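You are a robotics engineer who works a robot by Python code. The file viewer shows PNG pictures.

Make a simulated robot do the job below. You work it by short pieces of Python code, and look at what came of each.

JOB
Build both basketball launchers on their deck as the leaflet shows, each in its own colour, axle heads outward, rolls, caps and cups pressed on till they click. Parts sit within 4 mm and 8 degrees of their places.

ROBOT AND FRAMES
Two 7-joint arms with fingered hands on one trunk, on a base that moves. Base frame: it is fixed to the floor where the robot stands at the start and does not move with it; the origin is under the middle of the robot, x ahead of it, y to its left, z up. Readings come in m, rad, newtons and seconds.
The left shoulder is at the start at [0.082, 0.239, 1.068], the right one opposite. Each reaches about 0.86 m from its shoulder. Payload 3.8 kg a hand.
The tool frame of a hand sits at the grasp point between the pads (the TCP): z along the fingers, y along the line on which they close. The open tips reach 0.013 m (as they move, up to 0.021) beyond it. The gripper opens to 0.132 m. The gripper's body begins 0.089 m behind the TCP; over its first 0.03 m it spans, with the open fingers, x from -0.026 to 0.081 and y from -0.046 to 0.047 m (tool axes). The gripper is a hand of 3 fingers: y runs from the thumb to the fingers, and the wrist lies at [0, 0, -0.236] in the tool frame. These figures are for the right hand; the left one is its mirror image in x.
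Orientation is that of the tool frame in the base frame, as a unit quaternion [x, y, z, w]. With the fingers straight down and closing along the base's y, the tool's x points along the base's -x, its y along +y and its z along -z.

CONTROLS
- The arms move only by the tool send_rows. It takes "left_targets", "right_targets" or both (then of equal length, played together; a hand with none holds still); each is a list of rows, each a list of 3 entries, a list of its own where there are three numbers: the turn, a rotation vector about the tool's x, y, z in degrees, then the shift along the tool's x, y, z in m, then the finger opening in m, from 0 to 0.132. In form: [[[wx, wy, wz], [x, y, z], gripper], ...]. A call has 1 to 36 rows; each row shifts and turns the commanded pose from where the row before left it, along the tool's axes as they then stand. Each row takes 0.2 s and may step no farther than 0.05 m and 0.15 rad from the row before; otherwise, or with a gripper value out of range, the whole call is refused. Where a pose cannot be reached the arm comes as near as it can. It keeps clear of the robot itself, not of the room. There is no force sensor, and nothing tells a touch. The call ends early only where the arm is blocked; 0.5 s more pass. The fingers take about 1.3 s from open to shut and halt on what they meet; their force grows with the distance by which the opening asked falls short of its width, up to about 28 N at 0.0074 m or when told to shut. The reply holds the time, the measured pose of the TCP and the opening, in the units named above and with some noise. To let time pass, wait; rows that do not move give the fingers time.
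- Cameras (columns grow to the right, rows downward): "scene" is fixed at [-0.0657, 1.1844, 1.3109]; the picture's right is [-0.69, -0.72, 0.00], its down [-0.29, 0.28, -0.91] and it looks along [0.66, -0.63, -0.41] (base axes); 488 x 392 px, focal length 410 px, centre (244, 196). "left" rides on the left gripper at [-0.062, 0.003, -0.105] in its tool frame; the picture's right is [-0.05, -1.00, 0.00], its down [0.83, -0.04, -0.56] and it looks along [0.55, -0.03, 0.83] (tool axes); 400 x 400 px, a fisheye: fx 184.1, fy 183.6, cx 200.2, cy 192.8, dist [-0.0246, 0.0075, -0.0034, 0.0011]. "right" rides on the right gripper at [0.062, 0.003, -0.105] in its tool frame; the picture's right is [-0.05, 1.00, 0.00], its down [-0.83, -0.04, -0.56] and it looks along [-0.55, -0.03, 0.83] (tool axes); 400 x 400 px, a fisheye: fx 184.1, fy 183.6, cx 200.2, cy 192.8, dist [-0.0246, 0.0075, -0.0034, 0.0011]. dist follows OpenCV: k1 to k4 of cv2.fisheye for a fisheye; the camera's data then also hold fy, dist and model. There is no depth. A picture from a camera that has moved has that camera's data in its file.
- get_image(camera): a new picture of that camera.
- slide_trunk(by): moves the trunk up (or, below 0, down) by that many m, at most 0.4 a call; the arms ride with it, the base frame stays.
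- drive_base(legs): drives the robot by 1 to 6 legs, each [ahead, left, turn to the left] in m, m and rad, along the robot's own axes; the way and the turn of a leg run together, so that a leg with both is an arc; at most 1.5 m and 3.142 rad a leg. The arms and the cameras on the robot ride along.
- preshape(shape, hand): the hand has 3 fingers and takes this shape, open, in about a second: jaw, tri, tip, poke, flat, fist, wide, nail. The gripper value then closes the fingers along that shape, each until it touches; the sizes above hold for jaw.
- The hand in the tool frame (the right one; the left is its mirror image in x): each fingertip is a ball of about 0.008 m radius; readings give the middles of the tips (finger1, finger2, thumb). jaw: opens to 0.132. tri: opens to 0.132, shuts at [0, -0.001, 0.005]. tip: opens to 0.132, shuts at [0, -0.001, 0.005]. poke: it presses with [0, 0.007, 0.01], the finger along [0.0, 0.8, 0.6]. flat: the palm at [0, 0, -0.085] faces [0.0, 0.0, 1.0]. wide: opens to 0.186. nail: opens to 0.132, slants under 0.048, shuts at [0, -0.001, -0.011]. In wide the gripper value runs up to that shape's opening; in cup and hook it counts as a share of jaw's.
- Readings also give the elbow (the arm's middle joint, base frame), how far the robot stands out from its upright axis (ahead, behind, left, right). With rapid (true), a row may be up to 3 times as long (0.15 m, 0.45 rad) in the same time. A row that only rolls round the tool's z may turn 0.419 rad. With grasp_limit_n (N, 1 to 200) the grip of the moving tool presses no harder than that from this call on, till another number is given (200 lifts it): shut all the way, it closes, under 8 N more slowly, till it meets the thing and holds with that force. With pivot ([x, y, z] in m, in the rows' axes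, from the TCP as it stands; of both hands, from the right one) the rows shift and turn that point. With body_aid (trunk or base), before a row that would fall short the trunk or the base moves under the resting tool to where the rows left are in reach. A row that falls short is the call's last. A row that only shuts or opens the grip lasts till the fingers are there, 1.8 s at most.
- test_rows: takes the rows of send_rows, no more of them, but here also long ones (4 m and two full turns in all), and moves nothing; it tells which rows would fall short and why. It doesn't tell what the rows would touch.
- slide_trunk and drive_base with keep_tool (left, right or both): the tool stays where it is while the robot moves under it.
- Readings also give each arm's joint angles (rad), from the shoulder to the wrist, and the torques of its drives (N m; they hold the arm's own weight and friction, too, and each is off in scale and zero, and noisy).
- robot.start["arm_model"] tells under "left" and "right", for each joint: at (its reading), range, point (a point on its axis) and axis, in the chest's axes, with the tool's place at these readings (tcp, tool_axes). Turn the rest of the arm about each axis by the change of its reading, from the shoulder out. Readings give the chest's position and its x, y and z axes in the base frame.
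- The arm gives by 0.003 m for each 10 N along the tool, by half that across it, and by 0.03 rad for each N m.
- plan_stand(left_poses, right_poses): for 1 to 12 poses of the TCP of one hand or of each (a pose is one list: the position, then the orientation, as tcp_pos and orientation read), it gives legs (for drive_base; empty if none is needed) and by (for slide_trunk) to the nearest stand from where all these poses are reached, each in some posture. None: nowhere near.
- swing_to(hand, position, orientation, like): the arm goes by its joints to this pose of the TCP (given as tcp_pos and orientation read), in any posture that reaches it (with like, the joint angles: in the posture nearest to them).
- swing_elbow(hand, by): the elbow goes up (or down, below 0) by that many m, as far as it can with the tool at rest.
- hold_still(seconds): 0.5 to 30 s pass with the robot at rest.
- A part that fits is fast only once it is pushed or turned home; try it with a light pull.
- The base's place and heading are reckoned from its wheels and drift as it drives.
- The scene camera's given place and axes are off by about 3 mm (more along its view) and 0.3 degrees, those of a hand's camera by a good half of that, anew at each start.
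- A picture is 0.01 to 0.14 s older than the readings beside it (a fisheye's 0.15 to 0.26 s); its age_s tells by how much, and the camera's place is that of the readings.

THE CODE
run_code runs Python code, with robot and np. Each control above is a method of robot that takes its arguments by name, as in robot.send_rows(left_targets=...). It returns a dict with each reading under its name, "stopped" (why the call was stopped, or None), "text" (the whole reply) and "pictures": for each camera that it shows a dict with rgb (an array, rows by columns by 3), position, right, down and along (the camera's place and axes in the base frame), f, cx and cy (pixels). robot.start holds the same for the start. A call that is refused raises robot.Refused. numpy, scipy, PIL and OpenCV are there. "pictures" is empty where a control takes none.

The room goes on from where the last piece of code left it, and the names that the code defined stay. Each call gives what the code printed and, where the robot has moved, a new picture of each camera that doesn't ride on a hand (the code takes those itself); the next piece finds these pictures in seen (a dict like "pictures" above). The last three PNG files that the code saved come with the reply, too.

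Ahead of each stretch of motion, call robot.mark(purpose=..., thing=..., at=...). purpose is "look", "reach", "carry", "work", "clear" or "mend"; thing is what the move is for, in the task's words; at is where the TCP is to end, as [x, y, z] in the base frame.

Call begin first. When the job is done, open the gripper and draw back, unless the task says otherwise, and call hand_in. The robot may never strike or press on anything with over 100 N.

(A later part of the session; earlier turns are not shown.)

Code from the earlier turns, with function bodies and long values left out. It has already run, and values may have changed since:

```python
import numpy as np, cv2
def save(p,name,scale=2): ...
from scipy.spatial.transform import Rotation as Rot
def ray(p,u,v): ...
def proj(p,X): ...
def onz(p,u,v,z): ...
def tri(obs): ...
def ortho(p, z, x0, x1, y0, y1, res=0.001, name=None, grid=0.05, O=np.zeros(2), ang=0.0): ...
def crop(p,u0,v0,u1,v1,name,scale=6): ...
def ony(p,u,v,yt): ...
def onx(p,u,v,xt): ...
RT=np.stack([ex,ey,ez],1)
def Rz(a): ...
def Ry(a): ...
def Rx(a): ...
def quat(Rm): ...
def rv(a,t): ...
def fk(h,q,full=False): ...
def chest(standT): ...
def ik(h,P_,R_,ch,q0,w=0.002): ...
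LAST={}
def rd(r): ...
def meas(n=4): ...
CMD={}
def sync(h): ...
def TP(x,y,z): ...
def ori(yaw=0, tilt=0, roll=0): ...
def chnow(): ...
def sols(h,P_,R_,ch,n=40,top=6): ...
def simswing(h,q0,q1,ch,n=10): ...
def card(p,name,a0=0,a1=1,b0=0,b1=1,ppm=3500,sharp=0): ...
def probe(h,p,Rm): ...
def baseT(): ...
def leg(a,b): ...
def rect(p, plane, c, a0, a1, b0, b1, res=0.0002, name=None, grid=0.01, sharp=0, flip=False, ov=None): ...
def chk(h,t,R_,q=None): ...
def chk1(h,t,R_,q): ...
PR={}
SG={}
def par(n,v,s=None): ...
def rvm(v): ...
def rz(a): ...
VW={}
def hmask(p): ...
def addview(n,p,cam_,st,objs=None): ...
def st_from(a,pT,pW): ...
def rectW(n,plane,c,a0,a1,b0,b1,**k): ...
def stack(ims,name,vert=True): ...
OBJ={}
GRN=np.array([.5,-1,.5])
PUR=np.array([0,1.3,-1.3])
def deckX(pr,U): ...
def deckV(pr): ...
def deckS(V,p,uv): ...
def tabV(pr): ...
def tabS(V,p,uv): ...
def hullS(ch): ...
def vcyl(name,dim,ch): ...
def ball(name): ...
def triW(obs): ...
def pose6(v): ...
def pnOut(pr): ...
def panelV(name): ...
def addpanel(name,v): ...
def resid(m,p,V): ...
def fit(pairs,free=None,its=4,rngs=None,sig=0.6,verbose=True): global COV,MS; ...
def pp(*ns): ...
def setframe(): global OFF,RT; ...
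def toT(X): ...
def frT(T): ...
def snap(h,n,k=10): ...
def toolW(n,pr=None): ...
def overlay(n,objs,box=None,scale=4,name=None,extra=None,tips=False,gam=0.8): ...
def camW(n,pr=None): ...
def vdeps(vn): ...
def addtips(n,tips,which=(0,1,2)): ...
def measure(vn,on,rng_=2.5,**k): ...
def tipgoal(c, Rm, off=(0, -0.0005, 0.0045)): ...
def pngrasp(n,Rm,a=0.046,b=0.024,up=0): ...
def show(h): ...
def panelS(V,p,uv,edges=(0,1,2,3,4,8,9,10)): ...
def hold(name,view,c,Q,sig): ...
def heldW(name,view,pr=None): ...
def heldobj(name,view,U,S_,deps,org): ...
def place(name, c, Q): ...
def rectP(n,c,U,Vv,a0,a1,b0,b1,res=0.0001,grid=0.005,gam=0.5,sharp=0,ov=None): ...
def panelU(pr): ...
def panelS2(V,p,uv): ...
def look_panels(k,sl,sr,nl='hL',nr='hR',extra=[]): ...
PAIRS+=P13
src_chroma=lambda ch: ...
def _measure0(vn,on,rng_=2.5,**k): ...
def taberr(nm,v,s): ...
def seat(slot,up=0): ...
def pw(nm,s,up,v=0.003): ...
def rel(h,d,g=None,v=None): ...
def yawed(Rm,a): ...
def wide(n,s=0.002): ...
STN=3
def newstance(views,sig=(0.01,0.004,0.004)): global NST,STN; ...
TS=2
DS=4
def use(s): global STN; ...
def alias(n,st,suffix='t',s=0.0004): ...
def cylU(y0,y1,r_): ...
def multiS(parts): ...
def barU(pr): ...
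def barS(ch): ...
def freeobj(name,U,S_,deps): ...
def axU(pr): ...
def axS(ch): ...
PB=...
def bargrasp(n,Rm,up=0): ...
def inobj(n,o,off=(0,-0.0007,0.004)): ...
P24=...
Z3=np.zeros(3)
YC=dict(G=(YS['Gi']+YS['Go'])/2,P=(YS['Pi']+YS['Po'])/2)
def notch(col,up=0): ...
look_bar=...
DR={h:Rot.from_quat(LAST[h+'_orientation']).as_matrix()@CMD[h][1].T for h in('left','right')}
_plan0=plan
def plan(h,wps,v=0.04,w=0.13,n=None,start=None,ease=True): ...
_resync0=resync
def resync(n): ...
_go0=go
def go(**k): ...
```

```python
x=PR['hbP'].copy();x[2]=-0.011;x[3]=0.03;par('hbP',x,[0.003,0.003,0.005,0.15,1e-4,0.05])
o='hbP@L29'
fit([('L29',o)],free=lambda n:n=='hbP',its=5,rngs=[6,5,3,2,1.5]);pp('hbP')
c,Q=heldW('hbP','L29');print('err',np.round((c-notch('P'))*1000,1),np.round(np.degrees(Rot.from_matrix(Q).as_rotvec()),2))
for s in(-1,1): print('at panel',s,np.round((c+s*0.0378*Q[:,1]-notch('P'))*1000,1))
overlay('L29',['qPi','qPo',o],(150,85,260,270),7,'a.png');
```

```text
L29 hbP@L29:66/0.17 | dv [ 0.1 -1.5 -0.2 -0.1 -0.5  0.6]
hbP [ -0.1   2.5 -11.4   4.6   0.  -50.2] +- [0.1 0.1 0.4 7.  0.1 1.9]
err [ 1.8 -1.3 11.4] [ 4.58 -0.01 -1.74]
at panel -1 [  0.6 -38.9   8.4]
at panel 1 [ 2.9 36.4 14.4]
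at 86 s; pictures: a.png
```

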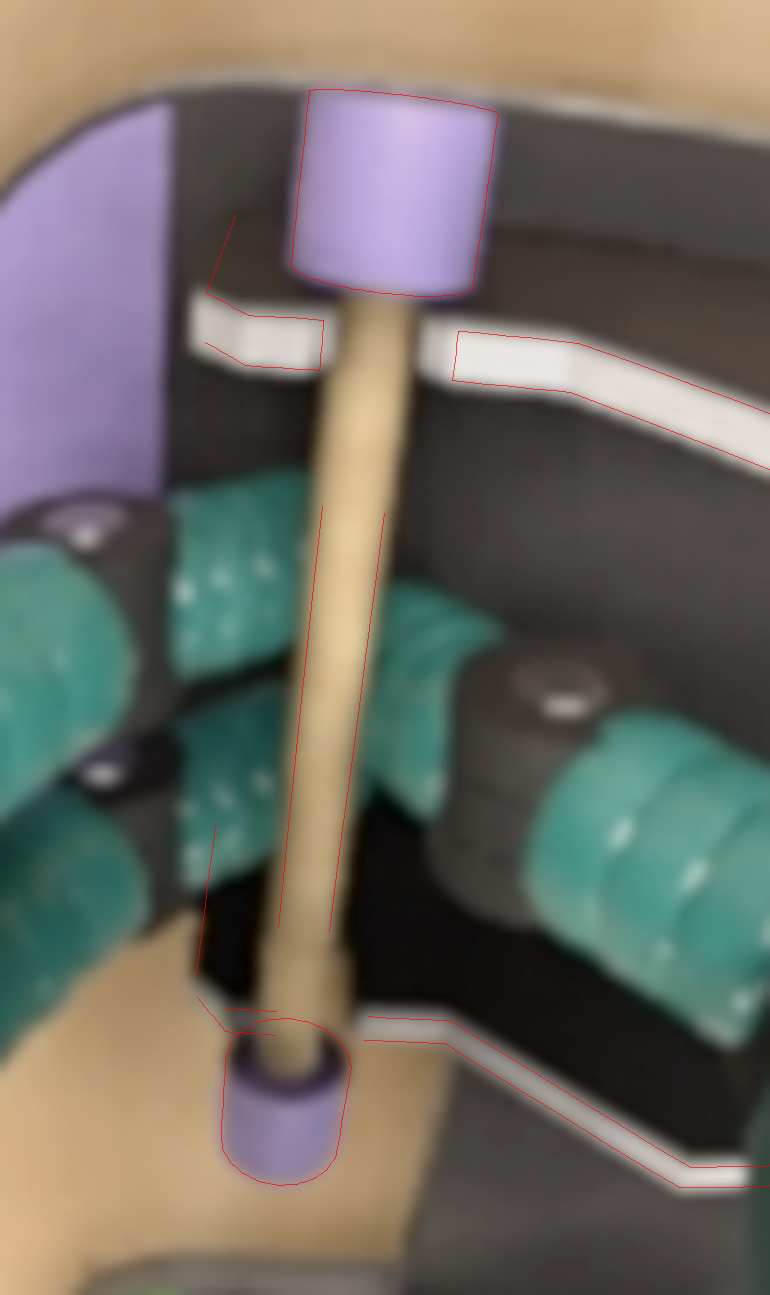

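```python
resync('L29');p=toT(CMD['left'][0]);print(p)
Rn=ori(-90+2.5)
robot.mark(purpose='mend',thing='purple crossbar',at=TP(0.62,0.186,0.884).tolist())
go(left=[(TP(p[0]-0.0005,p[1],p[2]+0.005),None,None,0.003),(TP(0.6199,YC['P']+0.0003,p[2]+0.0075),Rn,None,0.0015),(TP(0.6199,YC['P']+0.0003,0.8842),Rn,None,0.003)],w=0.04)
snap('left','L30');x=PR['hbP'].copy();x[2]=-0.008;x[3]=0;par('hbP',x,[0.003,0.003,0.005,0.15,1e-4,0.05])
o=heldobj('hbP','L30',barU,barS(PUR),['cb'],Z3)
fit([('L30',x) for x in('deck','qPi','qPo')],free=lambda n:n=='v_L30',its=3,rngs=[3,2,1.5])
fit([('L30',o)],free=lambda n:n=='hbP',its=5,rngs=[6,5,3,2,1.5]);pp('hbP')
c,Q=heldW('hbP','L30');print('err',np.round((c-notch('P'))*1000,1),np.round(np.degrees(Rot.from_matrix(Q).as_rotvec()),2))
for s in(-1,1): print('at panel',s,np.round((c+s*0.0378*Q[:,1]-notch('P'))*1000,1))
overlay('L30',['qPi','qPo',o],(150,85,260,270),7,'a.png');
```

```text
resync left [621.1 184.3 887.1] d [-0.3 -0.8  1.2] [ 0.2  -0.13  0.18]
[0.6211 0.1843 0.8871]
left t 88.4 at [619.  186.7 882.5] err [-0.9  1.8 -1.7] rot [ 0.11  0.23 -0.14] grip 0.0 
    q [2.248, 0.365, -1.449, 1.531, -1.354, 1.443, -1.47] tq [16.39, 4.63, 6.26, -1.24, 0.03, -0.04, -0.01] 
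    tips [[-11.9, 4.8, 3.7], [12.1, 4.7, 4.5], [-0.6, -4.7, 2.3]]
L30 deck:35/0.26 qPi:51/0.14 qPo:127/0.18 | dv [ 0.5 -1.6  0.1 -0.4 -1.   0.3]
L30 hbP@L30:63/0.20 | dv [ 0.5 -1.6  0.1 -0.4 -1.   0.3]
hbP [ -0.6   2.9 -10.6  28.2   0.  -43.5] +- [0.1 0.1 0.5 7.3 0.1 2.1]
err [ 0.2 -0.7  6.5] [ 1.4   0.09 -0.53]
at panel -1 [ -0.2 -38.5   5.6]
at panel 1 [ 0.5 37.1  7.5]
at 88 s; pictures: scene, a.png
```

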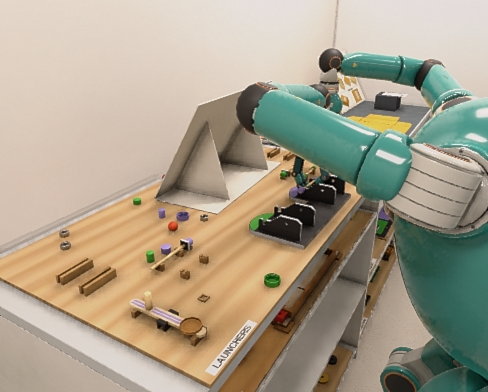

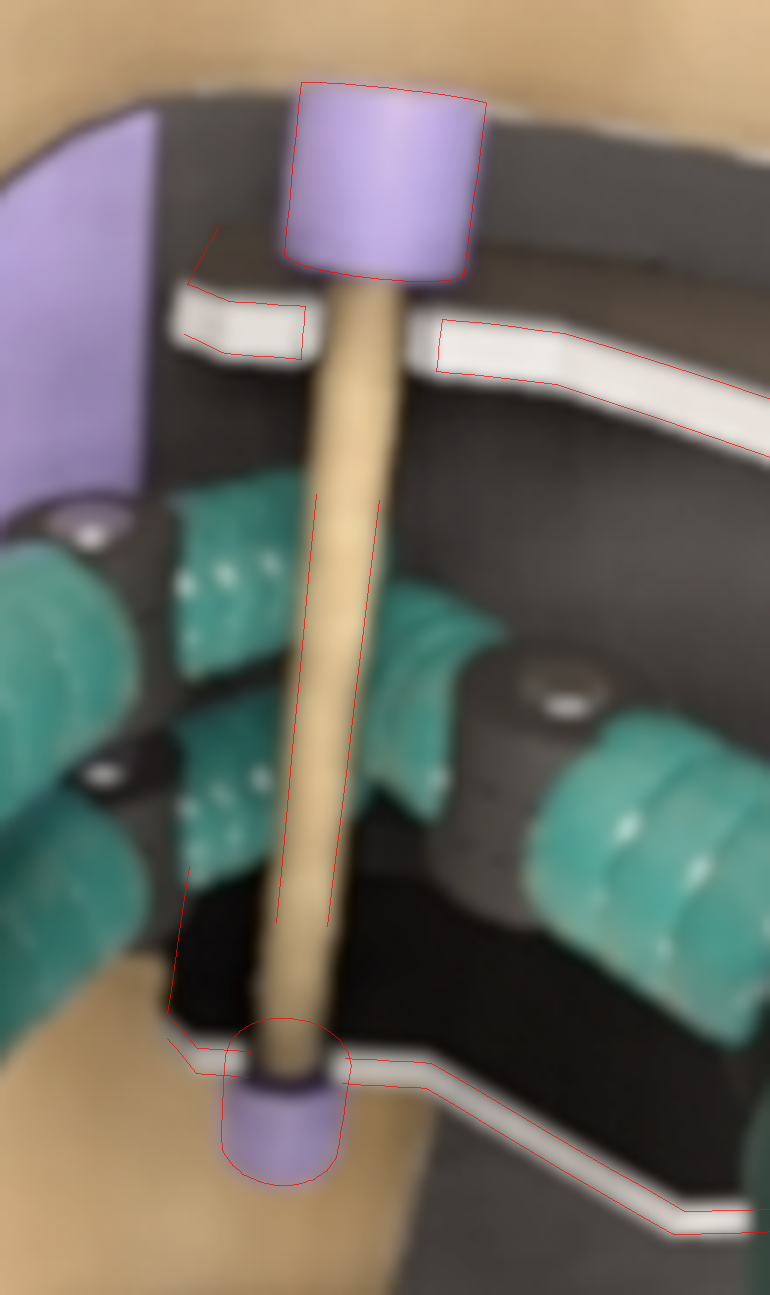

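```python
resync('L30');resync('R27')
robot.mark(purpose='clear',thing='purple crossbar',at=(CMD['left'][0]+[0,0,0.06]).tolist())
go(left=[rel('left',[0,0,0],0.012),rel('left',[0,0,0.002],0.024)],n=3,rest=1,quiet=True)
go(left=[rel('left',[0,0,0.06],None,0.02)])
snap('left','L31')
par('sbP',np.r_[notch('P'),0,0,0],[0.002,0.003,0.004,0.05,1e-4,0.03]);freeobj('sbP',barU,barS(PUR),['cb'])
fit([('L31',x) for x in('deck','qPi','qPo','qGi','sbP')],free=lambda n:n in('v_L31','sbP'),its=4,rngs=[3,3,2,1.5]);print(np.round((PR['sbP']-np.r_[notch('P'),0,0,0])*1000,1))
overlay('L31',['deck','qPi','qPo','sbP'],(60,20,340,260),4,'a.png');
```

```text
resync left [619.2 184.4 882.9] d [-0.7 -0.5 -1.3] [ 0.03  0.14 -0.12]
resync right [665.1 -45.  947.6] d [-2.3 -2.2 -2.4] [ 0.17 -0.03 -0.5 ]
left t 91.8 at [620.8 186.9 944.4] err [ 1.6  2.5 -0.5] rot [ 0.07  0.09 -0.02] grip 0.0258 
    q [2.342, 0.393, -1.388, 1.492, -1.26, 1.529, -1.501] tq [16.57, 4.6, 6.32, -1.7, 0.07, -0.02, 0.04] 
    tips [[-12.1, 20.6, 5.0], [11.8, 20.8, 5.3], [0.0, -21.0, 4.2]]
L31 deck:60/0.21 qPi:21/0.35 qPo:82/0.18 qGi:48/0.41 sbP:84/0.32 | dv [ 0.3 -1.5  0.7  0.1  0.2  0.7]
[  0.5  -0.4   4.3 -40.9   0.   -1.9]
at 92 s; pictures: scene, a.png
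```

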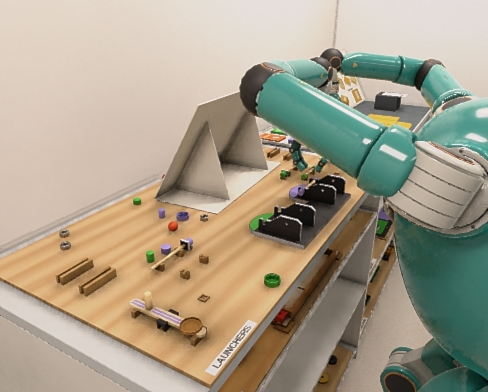

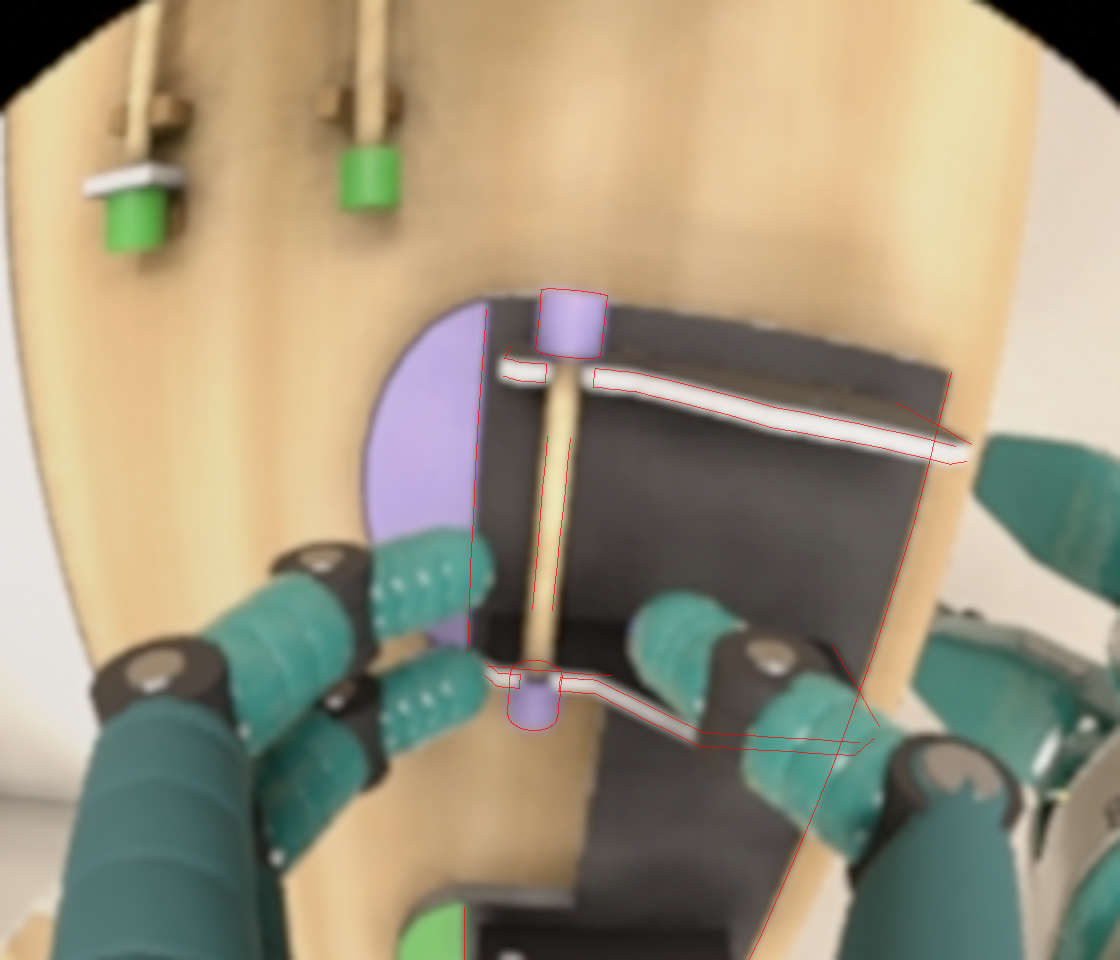

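```python
for c in('left','right','scene'): par('bl_'+c,[0.0],0.5)
def ischroma(on): return on[:3] in('cap','rol','cup','bal') or OBJ[on][2].__dict__.get('chroma')
_camW1=camW
def camW(n,pr=None):
    q=_camW1(n,pr);q['bl']=(pr or PR)['bl_'+VW[n]['cam']][0];return q
_vd=vdeps
def vdeps(vn): return _vd(vn)[:2]+['bl_'+VW[vn]['cam']]+_vd(vn)[2:]
def resid(m,p,V): return np.sum((proj(p,V[m['I']]*(1-m['t'])+V[m['J']]*m['t'])-m['tg'])*m['n'],1)+(p['bl'] if ischroma(m['o']) else 0)
def heldobj(name,view,U,S_,deps,org):
    def V(pr):
        c,Q=heldW(name,view,pr);return (U(pr)-org)@Q.T+c
    OBJ[name+'@'+view]=([name]+deps+vdeps(view)[3:],V,S_);return name+'@'+view
PB2=PB+[x for x in P24 if x[1]!='tab']+[x for x in PAIRS if x[1][:3] in('cap','rol','cup','bal')]
fit(PB2,free=lambda n:n[:3] in('bl_','bar','axG','axP','cap','rol','cup','bal','dca','dro','dcu','rba') or n in('cb','ax'),its=3,rngs=[2,2,1.5],verbose=False)
pp('bl_left','bl_right','bl_scene','cb','ax','barG','barP','axG','axP','dcap','droll','dcup','rball')
fit([('L31','sbP')],free=lambda n:n=='sbP',its=3,rngs=[2,2,1.5]);print(np.round((PR['sbP']-np.r_[notch('P'),0,0,0])*1000,1))
alias('L31',TS)
fit([('R27','barG2'),('L27t','barG2'),('L31t','barG2')],free=lambda n:n=='barG2',its=3,rngs=[2,2,1.5]);pp('barG2')
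resync('L31');use(TS)
c,Q=pose6(PR['barG2']);RRg=RT@Q@RT.T@ori(270)
WR=[(tipgoal(c+[0,0,0.045],RRg,(0,0.0003,0.002)),RRg,0.022,0.015),(tipgoal(c+[0,0,0.002],RRg,(0,0.0003,0.002)),RRg,0.022,0.012)]
WL=[(TP(0.67,0.42,0.96),ori(-90),None),(TP(0.732,0.60,0.95),ori(-90),None)]
if go(left=WL,right=WR,test=True):
    robot.mark(purpose='mend',thing='green crossbar',at=WR[-1][0].tolist())
    go(left=WL,right=WR)
    snap('right','R32');snap('left','L32')
    fit([('R32','barG2'),('R32','axG'),('R32','tab'),('R27','barG2'),('L27t','barG2'),('L31t','barG2')],free=lambda n:n in('barG2','v_R32'),its=3,rngs=[3,2,1.5]);pp('barG2')
    inobj('R32','barG2',(0,0.0003,0.002))
    overlay('R32',['barG2','axG'],(0,0,400,310),3,'a.png',tips=True)
```

```text
bl_left [-90.2] +- [52.]
bl_right [-114.2] +- [46.]
bl_scene [-150.6] +- [55.8]
cb [41.2 54.7  6.9  2.6] +- [0.1 0.1 0.1 0.1]
ax [99.4  4.  18.4  7.9  9.5] +- [2.  3.  2.  0.1 3. ]
barG [673.1  50.9 874.8   2.6  -0.   -0.5] +- [0.1 0.1 0.2 3.9 0.1 1.4]
barP [672.9 621.7 874.4  -3.3   0.   -3.9] +- [0.1 0.1 0.2 3.9 0.1 1.9]
axG [732.3  95.5 874.3  -9.5   0.   -6.4] +- [0.2 2.  0.5 7.  0.1 3.9]
axP [ 731.8  577.3  874.1  -13.5   -0.  3139.2] +- [0.2 2.  0.3 4.5 0.1 2.6]
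dcap [ 9.7 13.6] +- [0.2 0.3]
droll [ 7.5 20.3] +- [0.2 0.3]
dcup [14.7 11.6] +- [0.1 0.2]
rball [11.5] +- [0.1]
L31 sbP:84/0.31 | dv [ 0.3 -1.5  0.7  0.1  0.2  0.7]
[  0.5  -0.3   4.4 -40.1   0.   -2.9]
R27 barG2:74/0.25 | dv [ 0.9 -0.3  0.3 -0.4 -0.8  0.7]
L27t barG2:47/0.47 | dv [ 0.2 -1.1 -0.1 -0.7 -0.2  1.8]
L31t barG2:56/0.33 | dv [ 0.3 -1.5  0.7  0.1  0.2  0.7]
barG2 [671.   54.8 875.9  73.2   0.   84.3] +- [ 0.1  0.1  0.6 11.3  0.1  2.9]
resync left [619.8 185.1 944.8] d [ 0.6  0.7 -0.1] [-0.03  0.1  -0.03]
15 rows: ['every row is in reach']
left t 95.1 at [731.7 601.  951. ] err [-0.3  1.   1. ] rot [ 0.07 -0.09 -0.25] grip 0.0258 
    q [2.072, 1.428, -1.374, 1.747, -1.312, 1.618, -2.344] tq [13.7, 2.45, 6.34, -1.14, 0.07, -0.03, 0.0] 
    tips [[-12.1, 20.6, 5.0], [11.8, 20.8, 5.3], [0.0, -21.0, 4.2]]
right t 95.1 at [671.8  55.3 880.6] err [1.1 0.7 0.7] rot [-0.05  0.19  0.2 ] grip 0.0223 
    q [1.632, 1.464, -1.011, 2.009, -1.414, 1.545, -2.292] tq [12.49, 6.66, 5.37, -0.68, 0.11, -0.05, -0.06] 
    tips [[12.5, 20.9, 5.6], [-11.7, 19.3, 6.0], [0.2, -20.7, 4.5]]
R32 barG2:101/0.37 axG:43/0.27 tab:33/0.19 | dv [ 0.1 -0.7 -1.1  0.4 -0.2  0.4]
R27 barG2:74/0.24 | dv [ 0.9 -0.3  0.3 -0.4 -0.8  0.7]
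L27t barG2:47/0.34 | dv [ 0.2 -1.1 -0.1 -0.7 -0.2  1.8]
L31t barG2:56/0.34 | dv [ 0.3 -1.5  0.7  0.1  0.2  0.7]
barG2 [671.   55.  876.7  60.1   0.   83.7] +- [0.1 0.1 0.3 5.1 0.1 1.9]
R32 pinch point minus barG2 [ 0.9 -0.3  1.8] obj rot [3.44 0.   4.8 ]
at 95 s; pictures: scene, a.png
```

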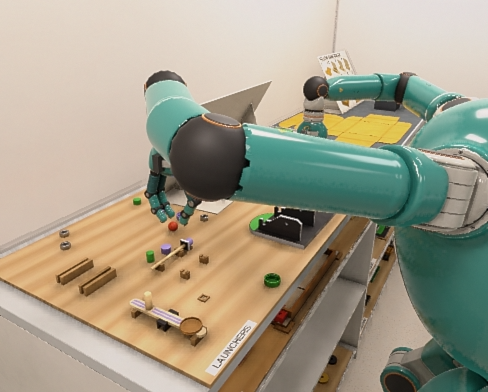

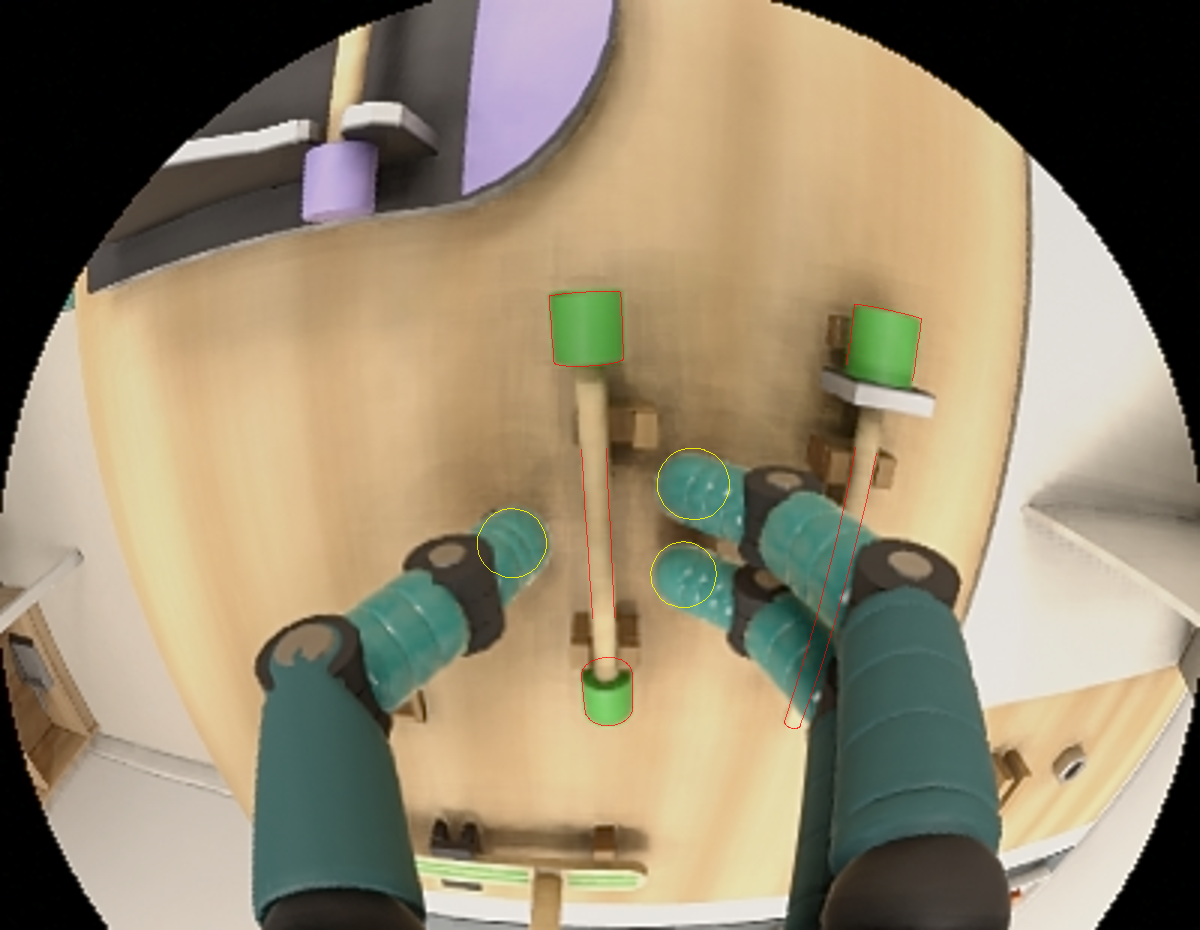

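```python
alias('R32',DS,'d')
fit([('R32d','sbP'),('L31','sbP'),('R32d','qPo'),('R32d','deck'),('L31','qPo'),('L31','qPi'),('L31','deck')],free=lambda n:n in('sbP','v_R32d','v_L31'),its=4,rngs=[4,3,2,1.5]);print(np.round((PR['sbP']-np.r_[notch('P'),0,0,0])*1000,1))
stack([overlay('R32d',['sbP','qPo','deck'],(60,0,180,100),7),overlay('L31',['sbP','qPo','qPi'],(170,85,240,215),7)],'a.png',False)
```

```text
R32d sbP:37/0.28 qPo:40/0.29 deck:19/0.16 | dv [ 0.3 -1.5 -1.3 -0.  -0.6  0.5]
L31 sbP:83/0.33 qPo:82/0.17 qPi:20/0.61 deck:62/0.13 | dv [ 0.3 -1.3  0.4 -0.7  0.1  1.2]
[ 0.6 -0.2  1.6 -9.   0.   0.9]
at 95 s; pictures: a.png
```

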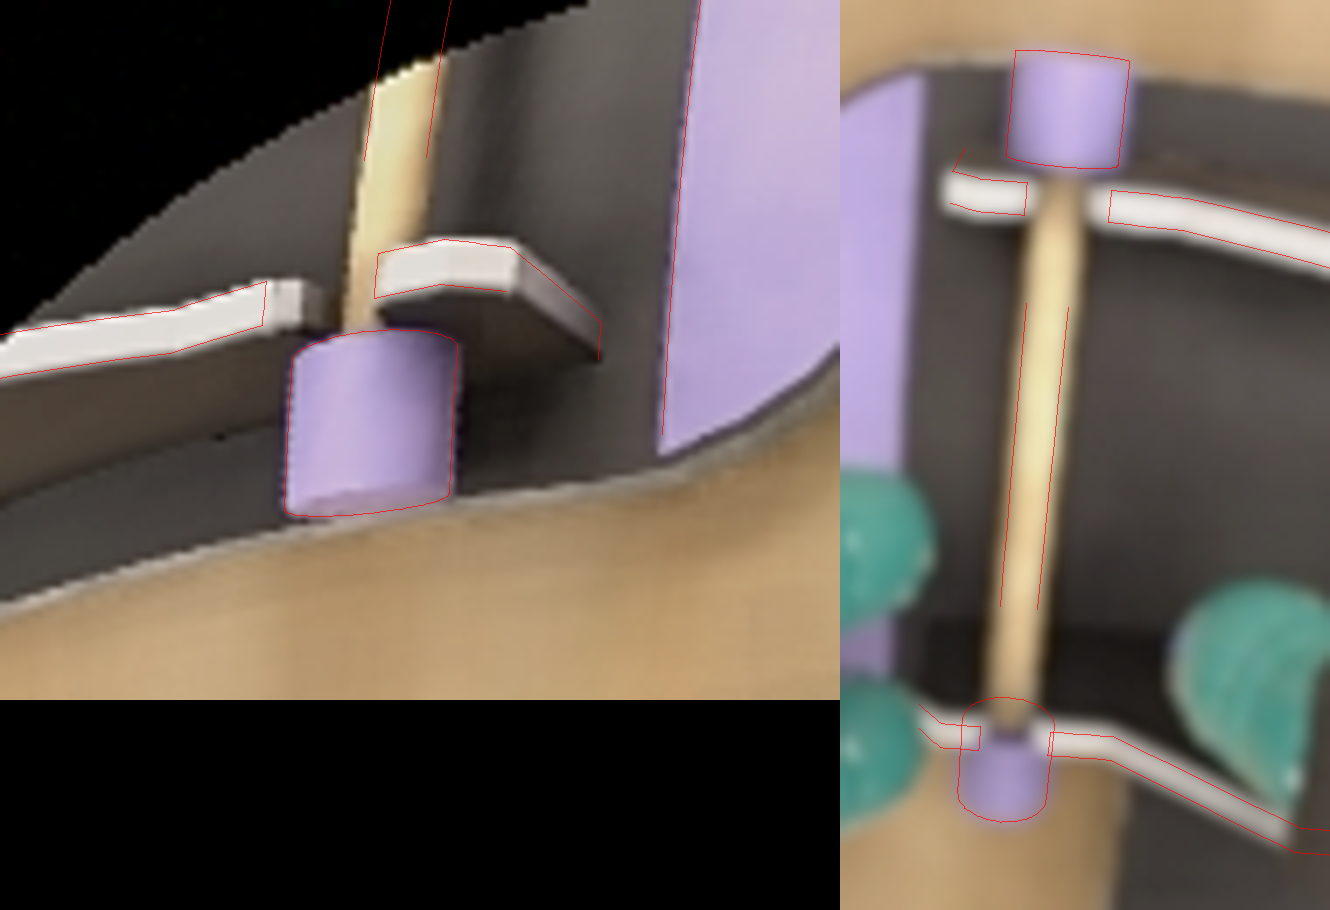

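```python
resync('R32');use(TS)
c,Q=pose6(PR['barG2']);RRg=RT@Q@RT.T@ori(270)
robot.mark(purpose='reach',thing='green crossbar',at=frT(c).tolist())
go(right=[(tipgoal(c,RRg,(0,0.0003,0.0018)),RRg,None)],n=2,grip={'right':0},grasp_limit_n=5,rest=0)
go(right=[rel('right',[0,0,0.022],None,0.008)],rest=1)
snap('right','R33')
tp,Rm=toolW('R33');hold('hbG','R33',tp+Rm@[0,0.0003,0.002],Q,[0.002,0.002,0.003,0.08,1e-4,0.05])
o=heldobj('hbG','R33',barU,barS(GRN),['cb'],Z3)
fit([('R33',o),('R33','axG'),('R33','tab')],free=lambda n:n in('hbG','v_R33'),its=4,rngs=[4,3,2,1.5]);pp('hbG')
overlay('R33',[o,'axG'],(60,40,340,260),4,'a.png',tips=True);
```

```text
resync right [671.6  54.6 880.5] d [ 0.8 -0.   0.6] [-0.11  0.1   0.29]
right t 97.0 at [670.   56.1 879.4] err [-0.7  1.2  0.9] rot [ 0.33 -0.18 -0.28] grip 0.0002 
    q [1.628, 1.464, -1.012, 2.021, -1.426, 1.541, -2.272] tq [10.68, 6.47, 5.34, -0.58, 0.11, -0.2, -0.17] 
    tips [[12.0, 4.0, 4.6], [-12.7, 3.6, 4.5], [-0.3, -6.2, 2.0]]
right t 98.4 at [669.9  55.5 899.7] err [-0.8  0.6 -0.8] rot [ 0.33 -0.18 -0.28] grip 0.0002 
    q [1.662, 1.471, -0.988, 2.012, -1.391, 1.585, -2.272] tq [11.38, 6.16, 5.42, -1.1, 0.03, -0.16, -0.07] 
    tips [[12.0, 4.0, 4.6], [-11.5, 2.8, 4.6], [-0.3, -6.3, 2.5]]
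R33 hbG@R33:63/0.34 axG:45/0.16 tab:36/0.15 | dv [ 0.1 -0.2 -0.2 -0.1 -0.   0.2]
hbG [ -0.3   1.7  -6.    6.1  -0.  -80.4] +- [ 0.2  0.1  1.  19.2  0.1  2.2]
at 98 s; pictures: scene, a.png
```

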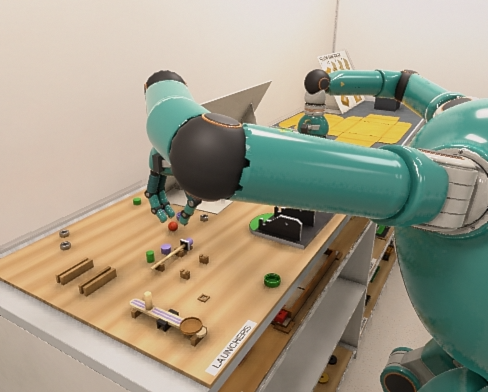

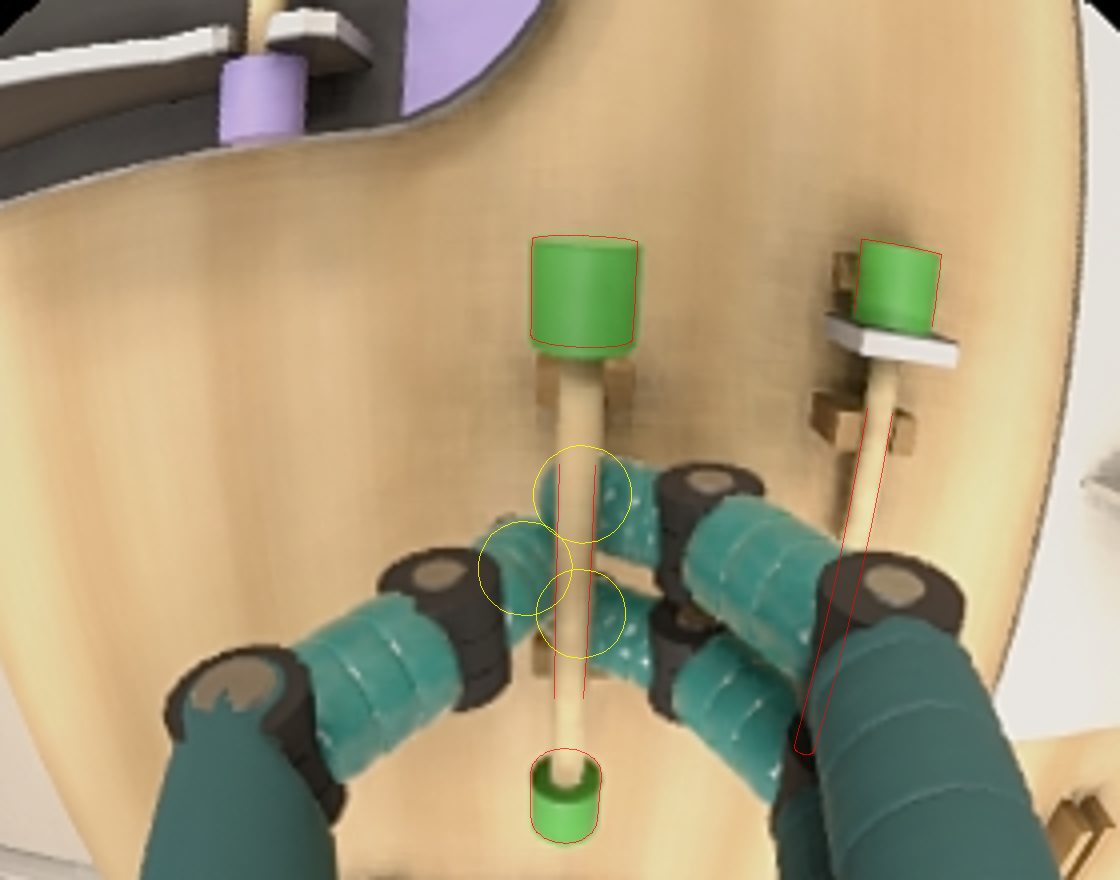

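```python
x=PR['hbG'].copy();x[2]=-0.008;par('hbG',x,[0.002,0.002,0.004,0.08,1e-4,0.05])
fit([('R33',o)],free=lambda n:n=='hbG',its=4,rngs=[4,3,2,1.5]);pp('hbG')
resync('R33');use(DS)
WR=[(CMD['right'][0]+RT@[-0.005,0.005,0.04],ori(270+4.6),None,0.015),place('hbG',notch('G',0.062)+[0.005,-0.03,0],np.eye(3))+(None,0.022),place('hbG',notch('G',0.022),np.eye(3))+(None,0.01)]
if go(right=WR,test=True):
    robot.mark(purpose='carry',thing='green crossbar',at=WR[-1][0].tolist())
    go(right=WR)
    snap('right','R34');par('hbG',PR['hbG'],[0.003,0.003,0.002,0.05,1e-4,0.08])
    look_bar('R34','hbG','G',GRN,['deck','qGi','qGo','qPi'])
```

```text
R33 hbG@R33:78/0.21 | dv [ 0.1 -0.2 -0.2 -0.1 -0.   0.2]
hbG [ -0.3   1.8  -8.9  47.1  -0.  -81.3] +- [0.2 0.1 0.5 6.9 0.1 1.9]
resync right [670.2  54.8 899.1] d [-0.5 -0.1 -1.4] [ 0.28 -0.24 -0.24]
26 rows: ['every row is in reach']
right t 103.7 at [618.5 395.9 901.9] err [-1.7  0.8  1.8] rot [0.1  0.13 0.41] grip 0.0002 
    q [2.119, 0.482, -1.255, 1.698, -1.459, 1.662, -1.545] tq [15.34, 4.88, 5.78, -0.25, 0.05, -0.09, -0.12] 
    tips [[12.0, 4.0, 4.6], [-11.5, 2.8, 4.6], [-0.3, -6.3, 2.5]]
R34 deck:45/0.30 qGi:34/0.11 qGo:122/0.18 qPi:29/0.33 hbG@R34:68/0.22 | dv [-0.6 -0.7 -1.5  1.9 -0.3 -0.9]
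hbG [  0.    1.7  -9.7  58.4  -0.  -79.7] +- [0.2 0.1 0.4 6.6 0.1 1.9]
err [-2.1  0.9 22.7] [0.76 0.07 0.42]
at 104 s; pictures: scene, a.png
```

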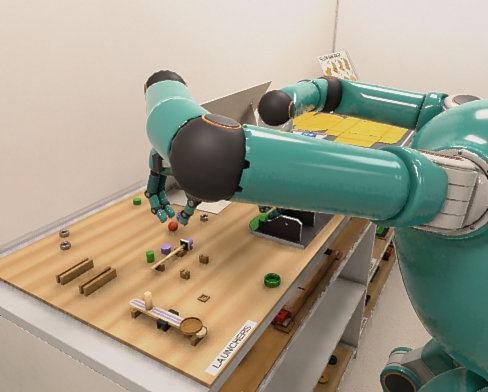

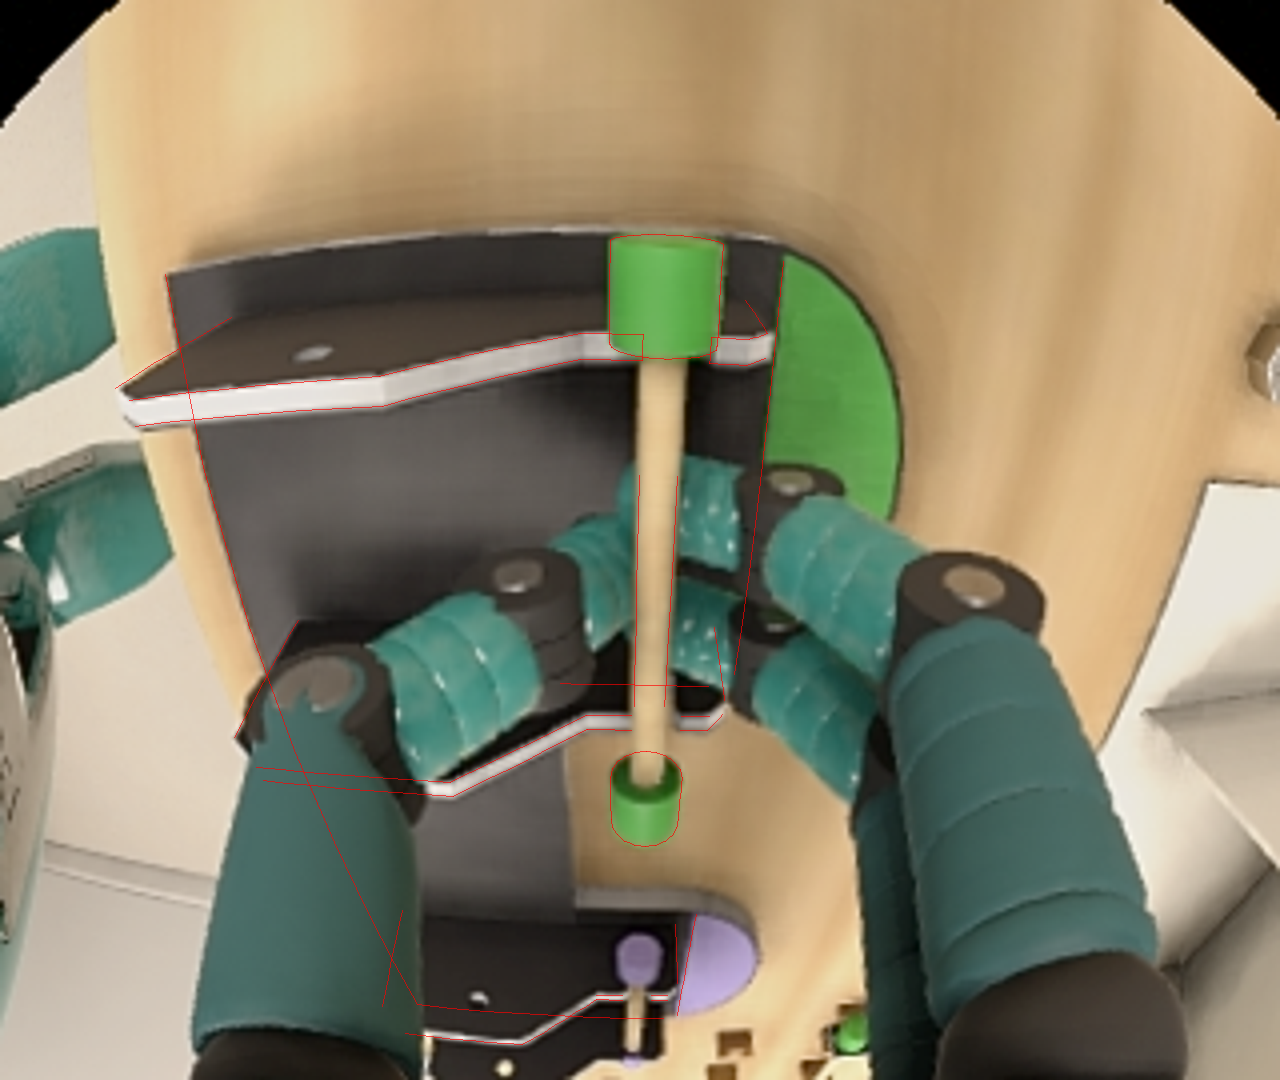

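```python
resync('R34')
go(right=[place('hbG',notch('G',0.018)+[0.0002,0.0002,0],np.eye(3))+(None,0.0015),place('hbG',notch('G',0.006)+[0.0002,0.0002,0],np.eye(3))+(None,0.004)])
snap('right','R35');par('hbG',PR['hbG'],[0.003,0.003,0.003,0.08,1e-4,0.08])
look_bar('R35','hbG','G',GRN,['deck','qGi','qGo','qPi'])
```

```text
resync right [618.2 395.7 900. ] d [-2.   0.6 -0.1] [0.11 0.04 0.33]
right t 106.0 at [621.6 394.7 883. ] err [ 1.2 -0.1 -0.3] rot [-0.06  0.22 -0.08] grip 0.0002 
    q [2.094, 0.471, -1.279, 1.688, -1.484, 1.649, -1.545] tq [15.66, 4.62, 5.99, -0.08, 0.04, -0.15, -0.07] 
    tips [[12.0, 4.0, 4.6], [-11.5, 2.8, 4.6], [-0.3, -6.3, 2.5]]
R35 deck:41/0.29 qGi:50/0.09 qGo:146/0.18 qPi:13/0.34 hbG@R35:60/0.15 | dv [-0.8 -0.7 -0.1 -0.  -0.8 -1.4]
hbG [ -0.    1.7  -9.8  55.2  -0.  -78. ] +- [0.1 0.1 0.4 6.4 0.1 2. ]
err [ 0.6 -0.2  5.6] [-0.25  0.15  0.03]
at 106 s; pictures: scene, a.png
```

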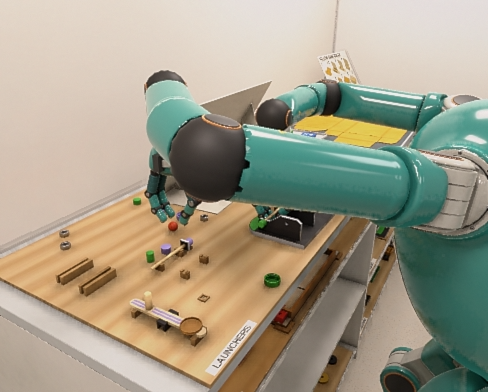

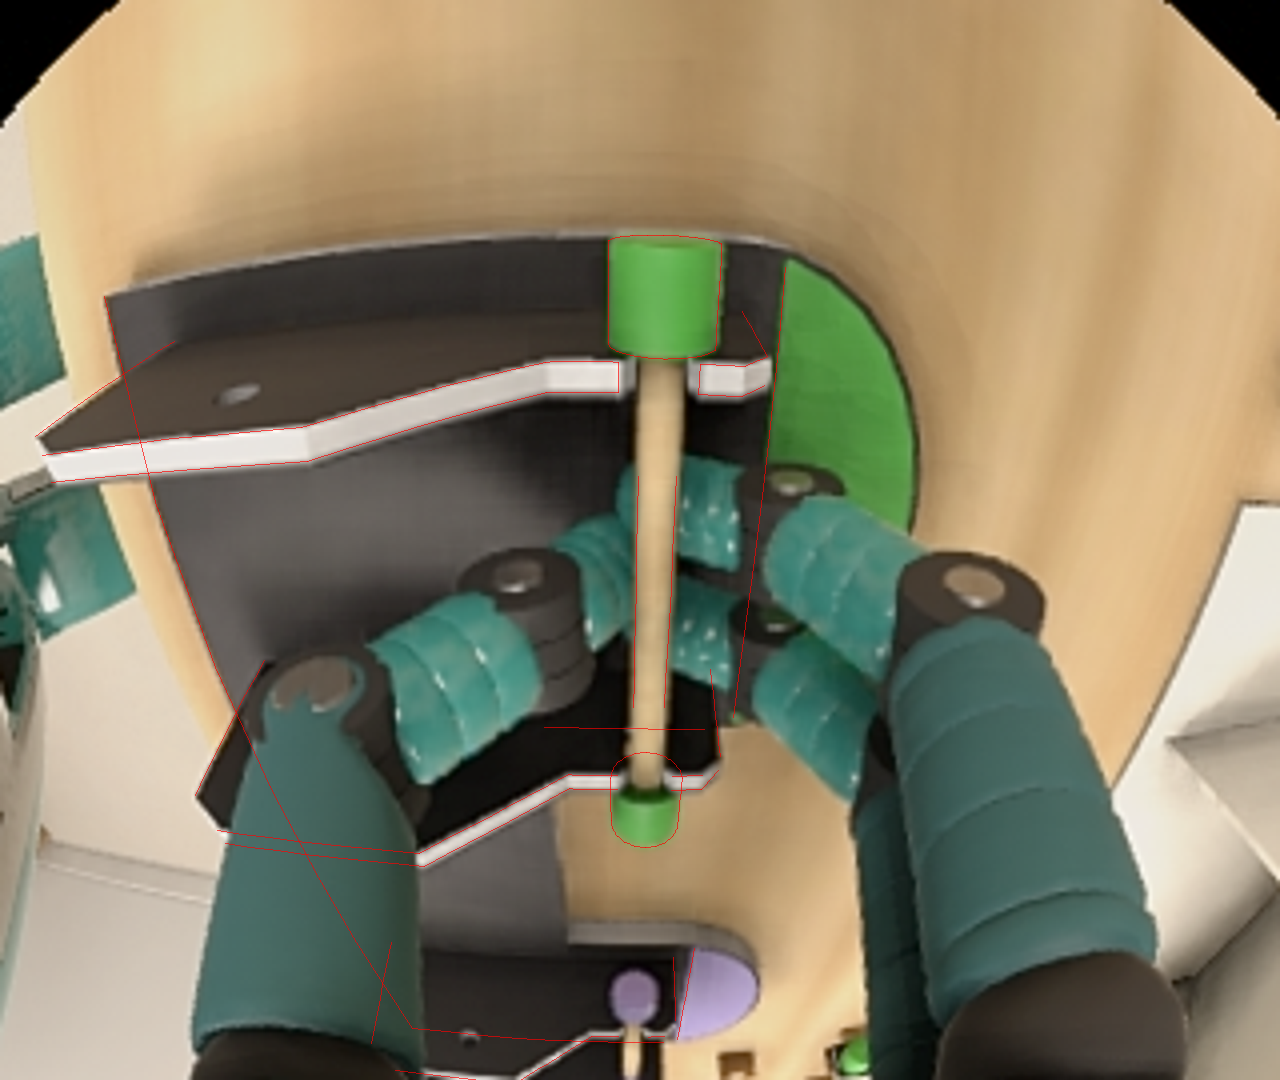

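```python
resync('R35')
robot.mark(purpose='clear',thing='green crossbar',at=(CMD['right'][0]+[0,0,0.06]).tolist())
go(right=[rel('right',[0,0,0],0.012),rel('right',[0,0,0.002],0.024)],n=3,rest=1,quiet=True)
go(right=[rel('right',[0,0,0.06],None,0.02)])
snap('right','R36')
par('sbG',np.r_[notch('G'),0,0,0],[0.002,0.003,0.004,0.05,1e-4,0.03]);freeobj('sbG',barU,barS(GRN),['cb'])
fit([('R36',x) for x in('deck','qGi','qGo','qPi','sbG')],free=lambda n:n in('v_R36','sbG'),its=4,rngs=[3,3,2,1.5]);print(np.round((PR['sbG']-np.r_[notch('G'),0,0,0])*1000,1))
overlay('R36',['deck','qGi','qGo','sbG'],(60,20,340,260),4,'a.png')
robot.mark(purpose='reach',thing='purple axle',at=CMD['left'][0].tolist())
r=rd(robot.preshape(shape='tip',hand='left'));print(r['text'].split('left_joint')[0])
snap('left','L36');save(VW['L36']['p'],'l.png')
```

```text
resync right [620.9 394.5 882.8] d [ 0.5 -0.4 -0.5] [-0.07  0.16 -0.07]
right t 109.3 at [621.  396.6 945.1] err [0.1 2.1 0.3] rot [ 0.01  0.07 -0.01] grip 0.0244 
    q [2.185, 0.487, -1.203, 1.648, -1.389, 1.735, -1.559] tq [15.01, 4.09, 5.12, -1.46, 0.08, -0.08, -0.08] 
    tips [[11.8, 19.7, 5.3], [-11.5, 20.1, 5.3], [-0.2, -21.0, 4.4]]
R36 deck:72/0.28 qGi:26/0.26 qGo:90/0.17 qPi:53/0.25 sbG:84/0.24 | dv [-0.4 -1.2 -0.1 -0.3  0.1 -0.4]
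[ 0.7 -0.8  0.6 -2.3 -0.  -3.2]
t: 110.2
left_tcp_pos: [0.5299, 0.7934, 0.9511]
left_orientation: [0.599, 0.801, 0.001, 0.0]
left_grip_width: 0.1314
left_shape: tip
left_fingertips: [[-0.0121, 0.0719, 0.0055], [0.0122, 0.0722, 0.0064], [-0.0002, -0.0728, 0.0051]]
at 110 s; pictures: scene, a.png, l.png
```

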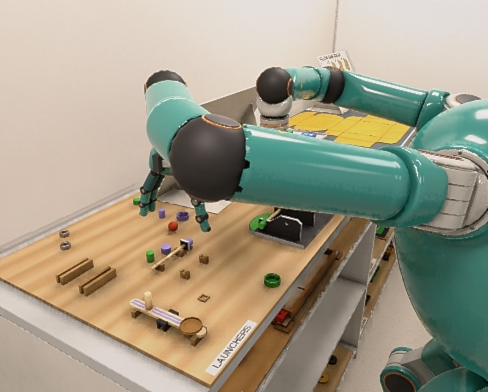

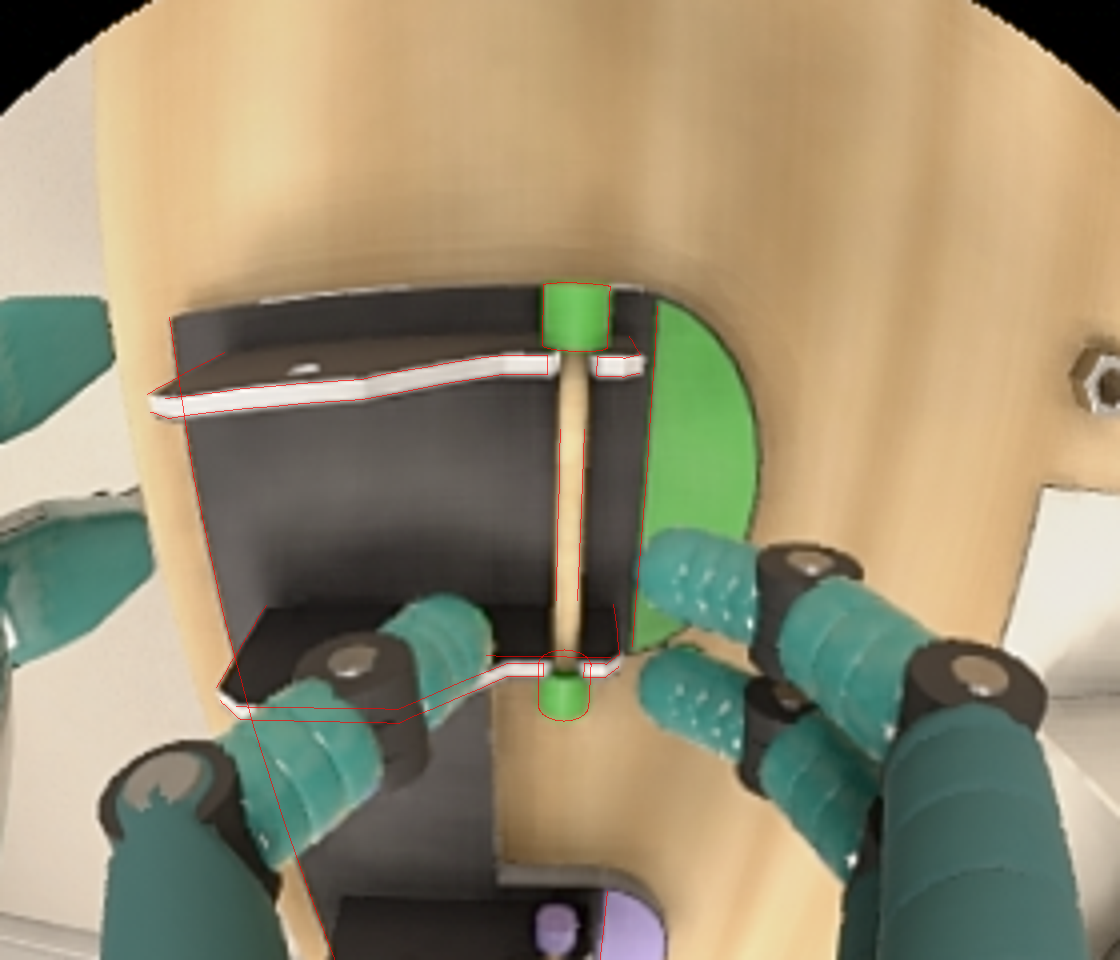

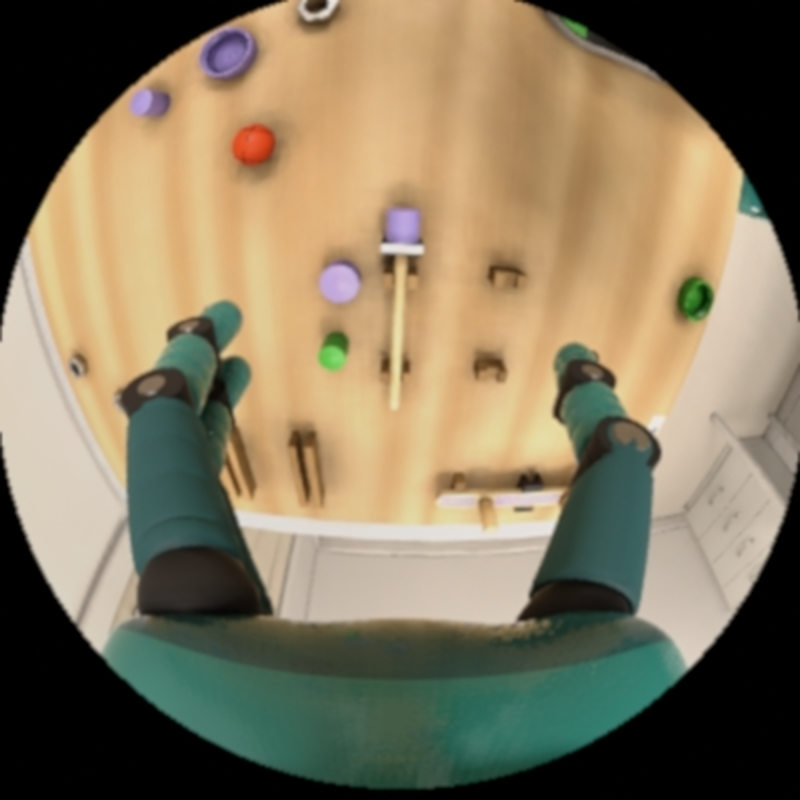

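```python
CMD['left'][2]=0.132
for n in('L36',): VW[n]['st']=TS
fit([('L36',o) for o in('axP','capP','rollG','ball1','cupP','rollP','cupG','tab')],free=lambda n:n=='v_L36',its=3,rngs=[3,2,1.5])
stack([overlay('R24',['axG'],(255,75,315,160),9),overlay('L24',['axP'],(75,70,145,160),9)],'a.png',False)
ims=[]
for v,o in(('R24','axG'),('R32','axG'),('L36','axP')):
    c,Q=pose6(PR[o]);ims.append(rectP(v,c+[0,0,0.010],Q[:,1],-Q[:,0],-0.03,0.03,-0.02,0.02,gam=0.9))
stack(ims,'b.png')
c,Q=pose6(PR['axG']);stack([rectP(v,c,Q[:,0],Q[:,2],-0.02,0.02,-0.02,0.02,gam=0.8) for v in('R7','R8','R27')],'c.png',False)
use(DS)
print(probe('left',TP(0.568,0.033,0.907),ori(-90)));print(probe('right',TP(0.568,0.548,0.907),ori(270)))
```

```text
L36 axP:82/0.21 capP:22/0.74 rollG:26/0.26 ball1:41/0.23 cupP:15/0.39 rollP:17/0.25 cupG:24/0.24 tab:42/0.21 | dv [-0.7  0.1  0.4  1.1  0.2 -0.6]
left hand would fall short: row 1 (row 1: the arm would meet the other arm; short by 0.434 m and 0.0 rad; the last pose is in reach with the trunk moved by 0.05 m; with body_aid the robot looks for a place from which the rows are in reach)
every row is in reach
at 110 s; pictures: scene, a.png, b.png, c.png
```

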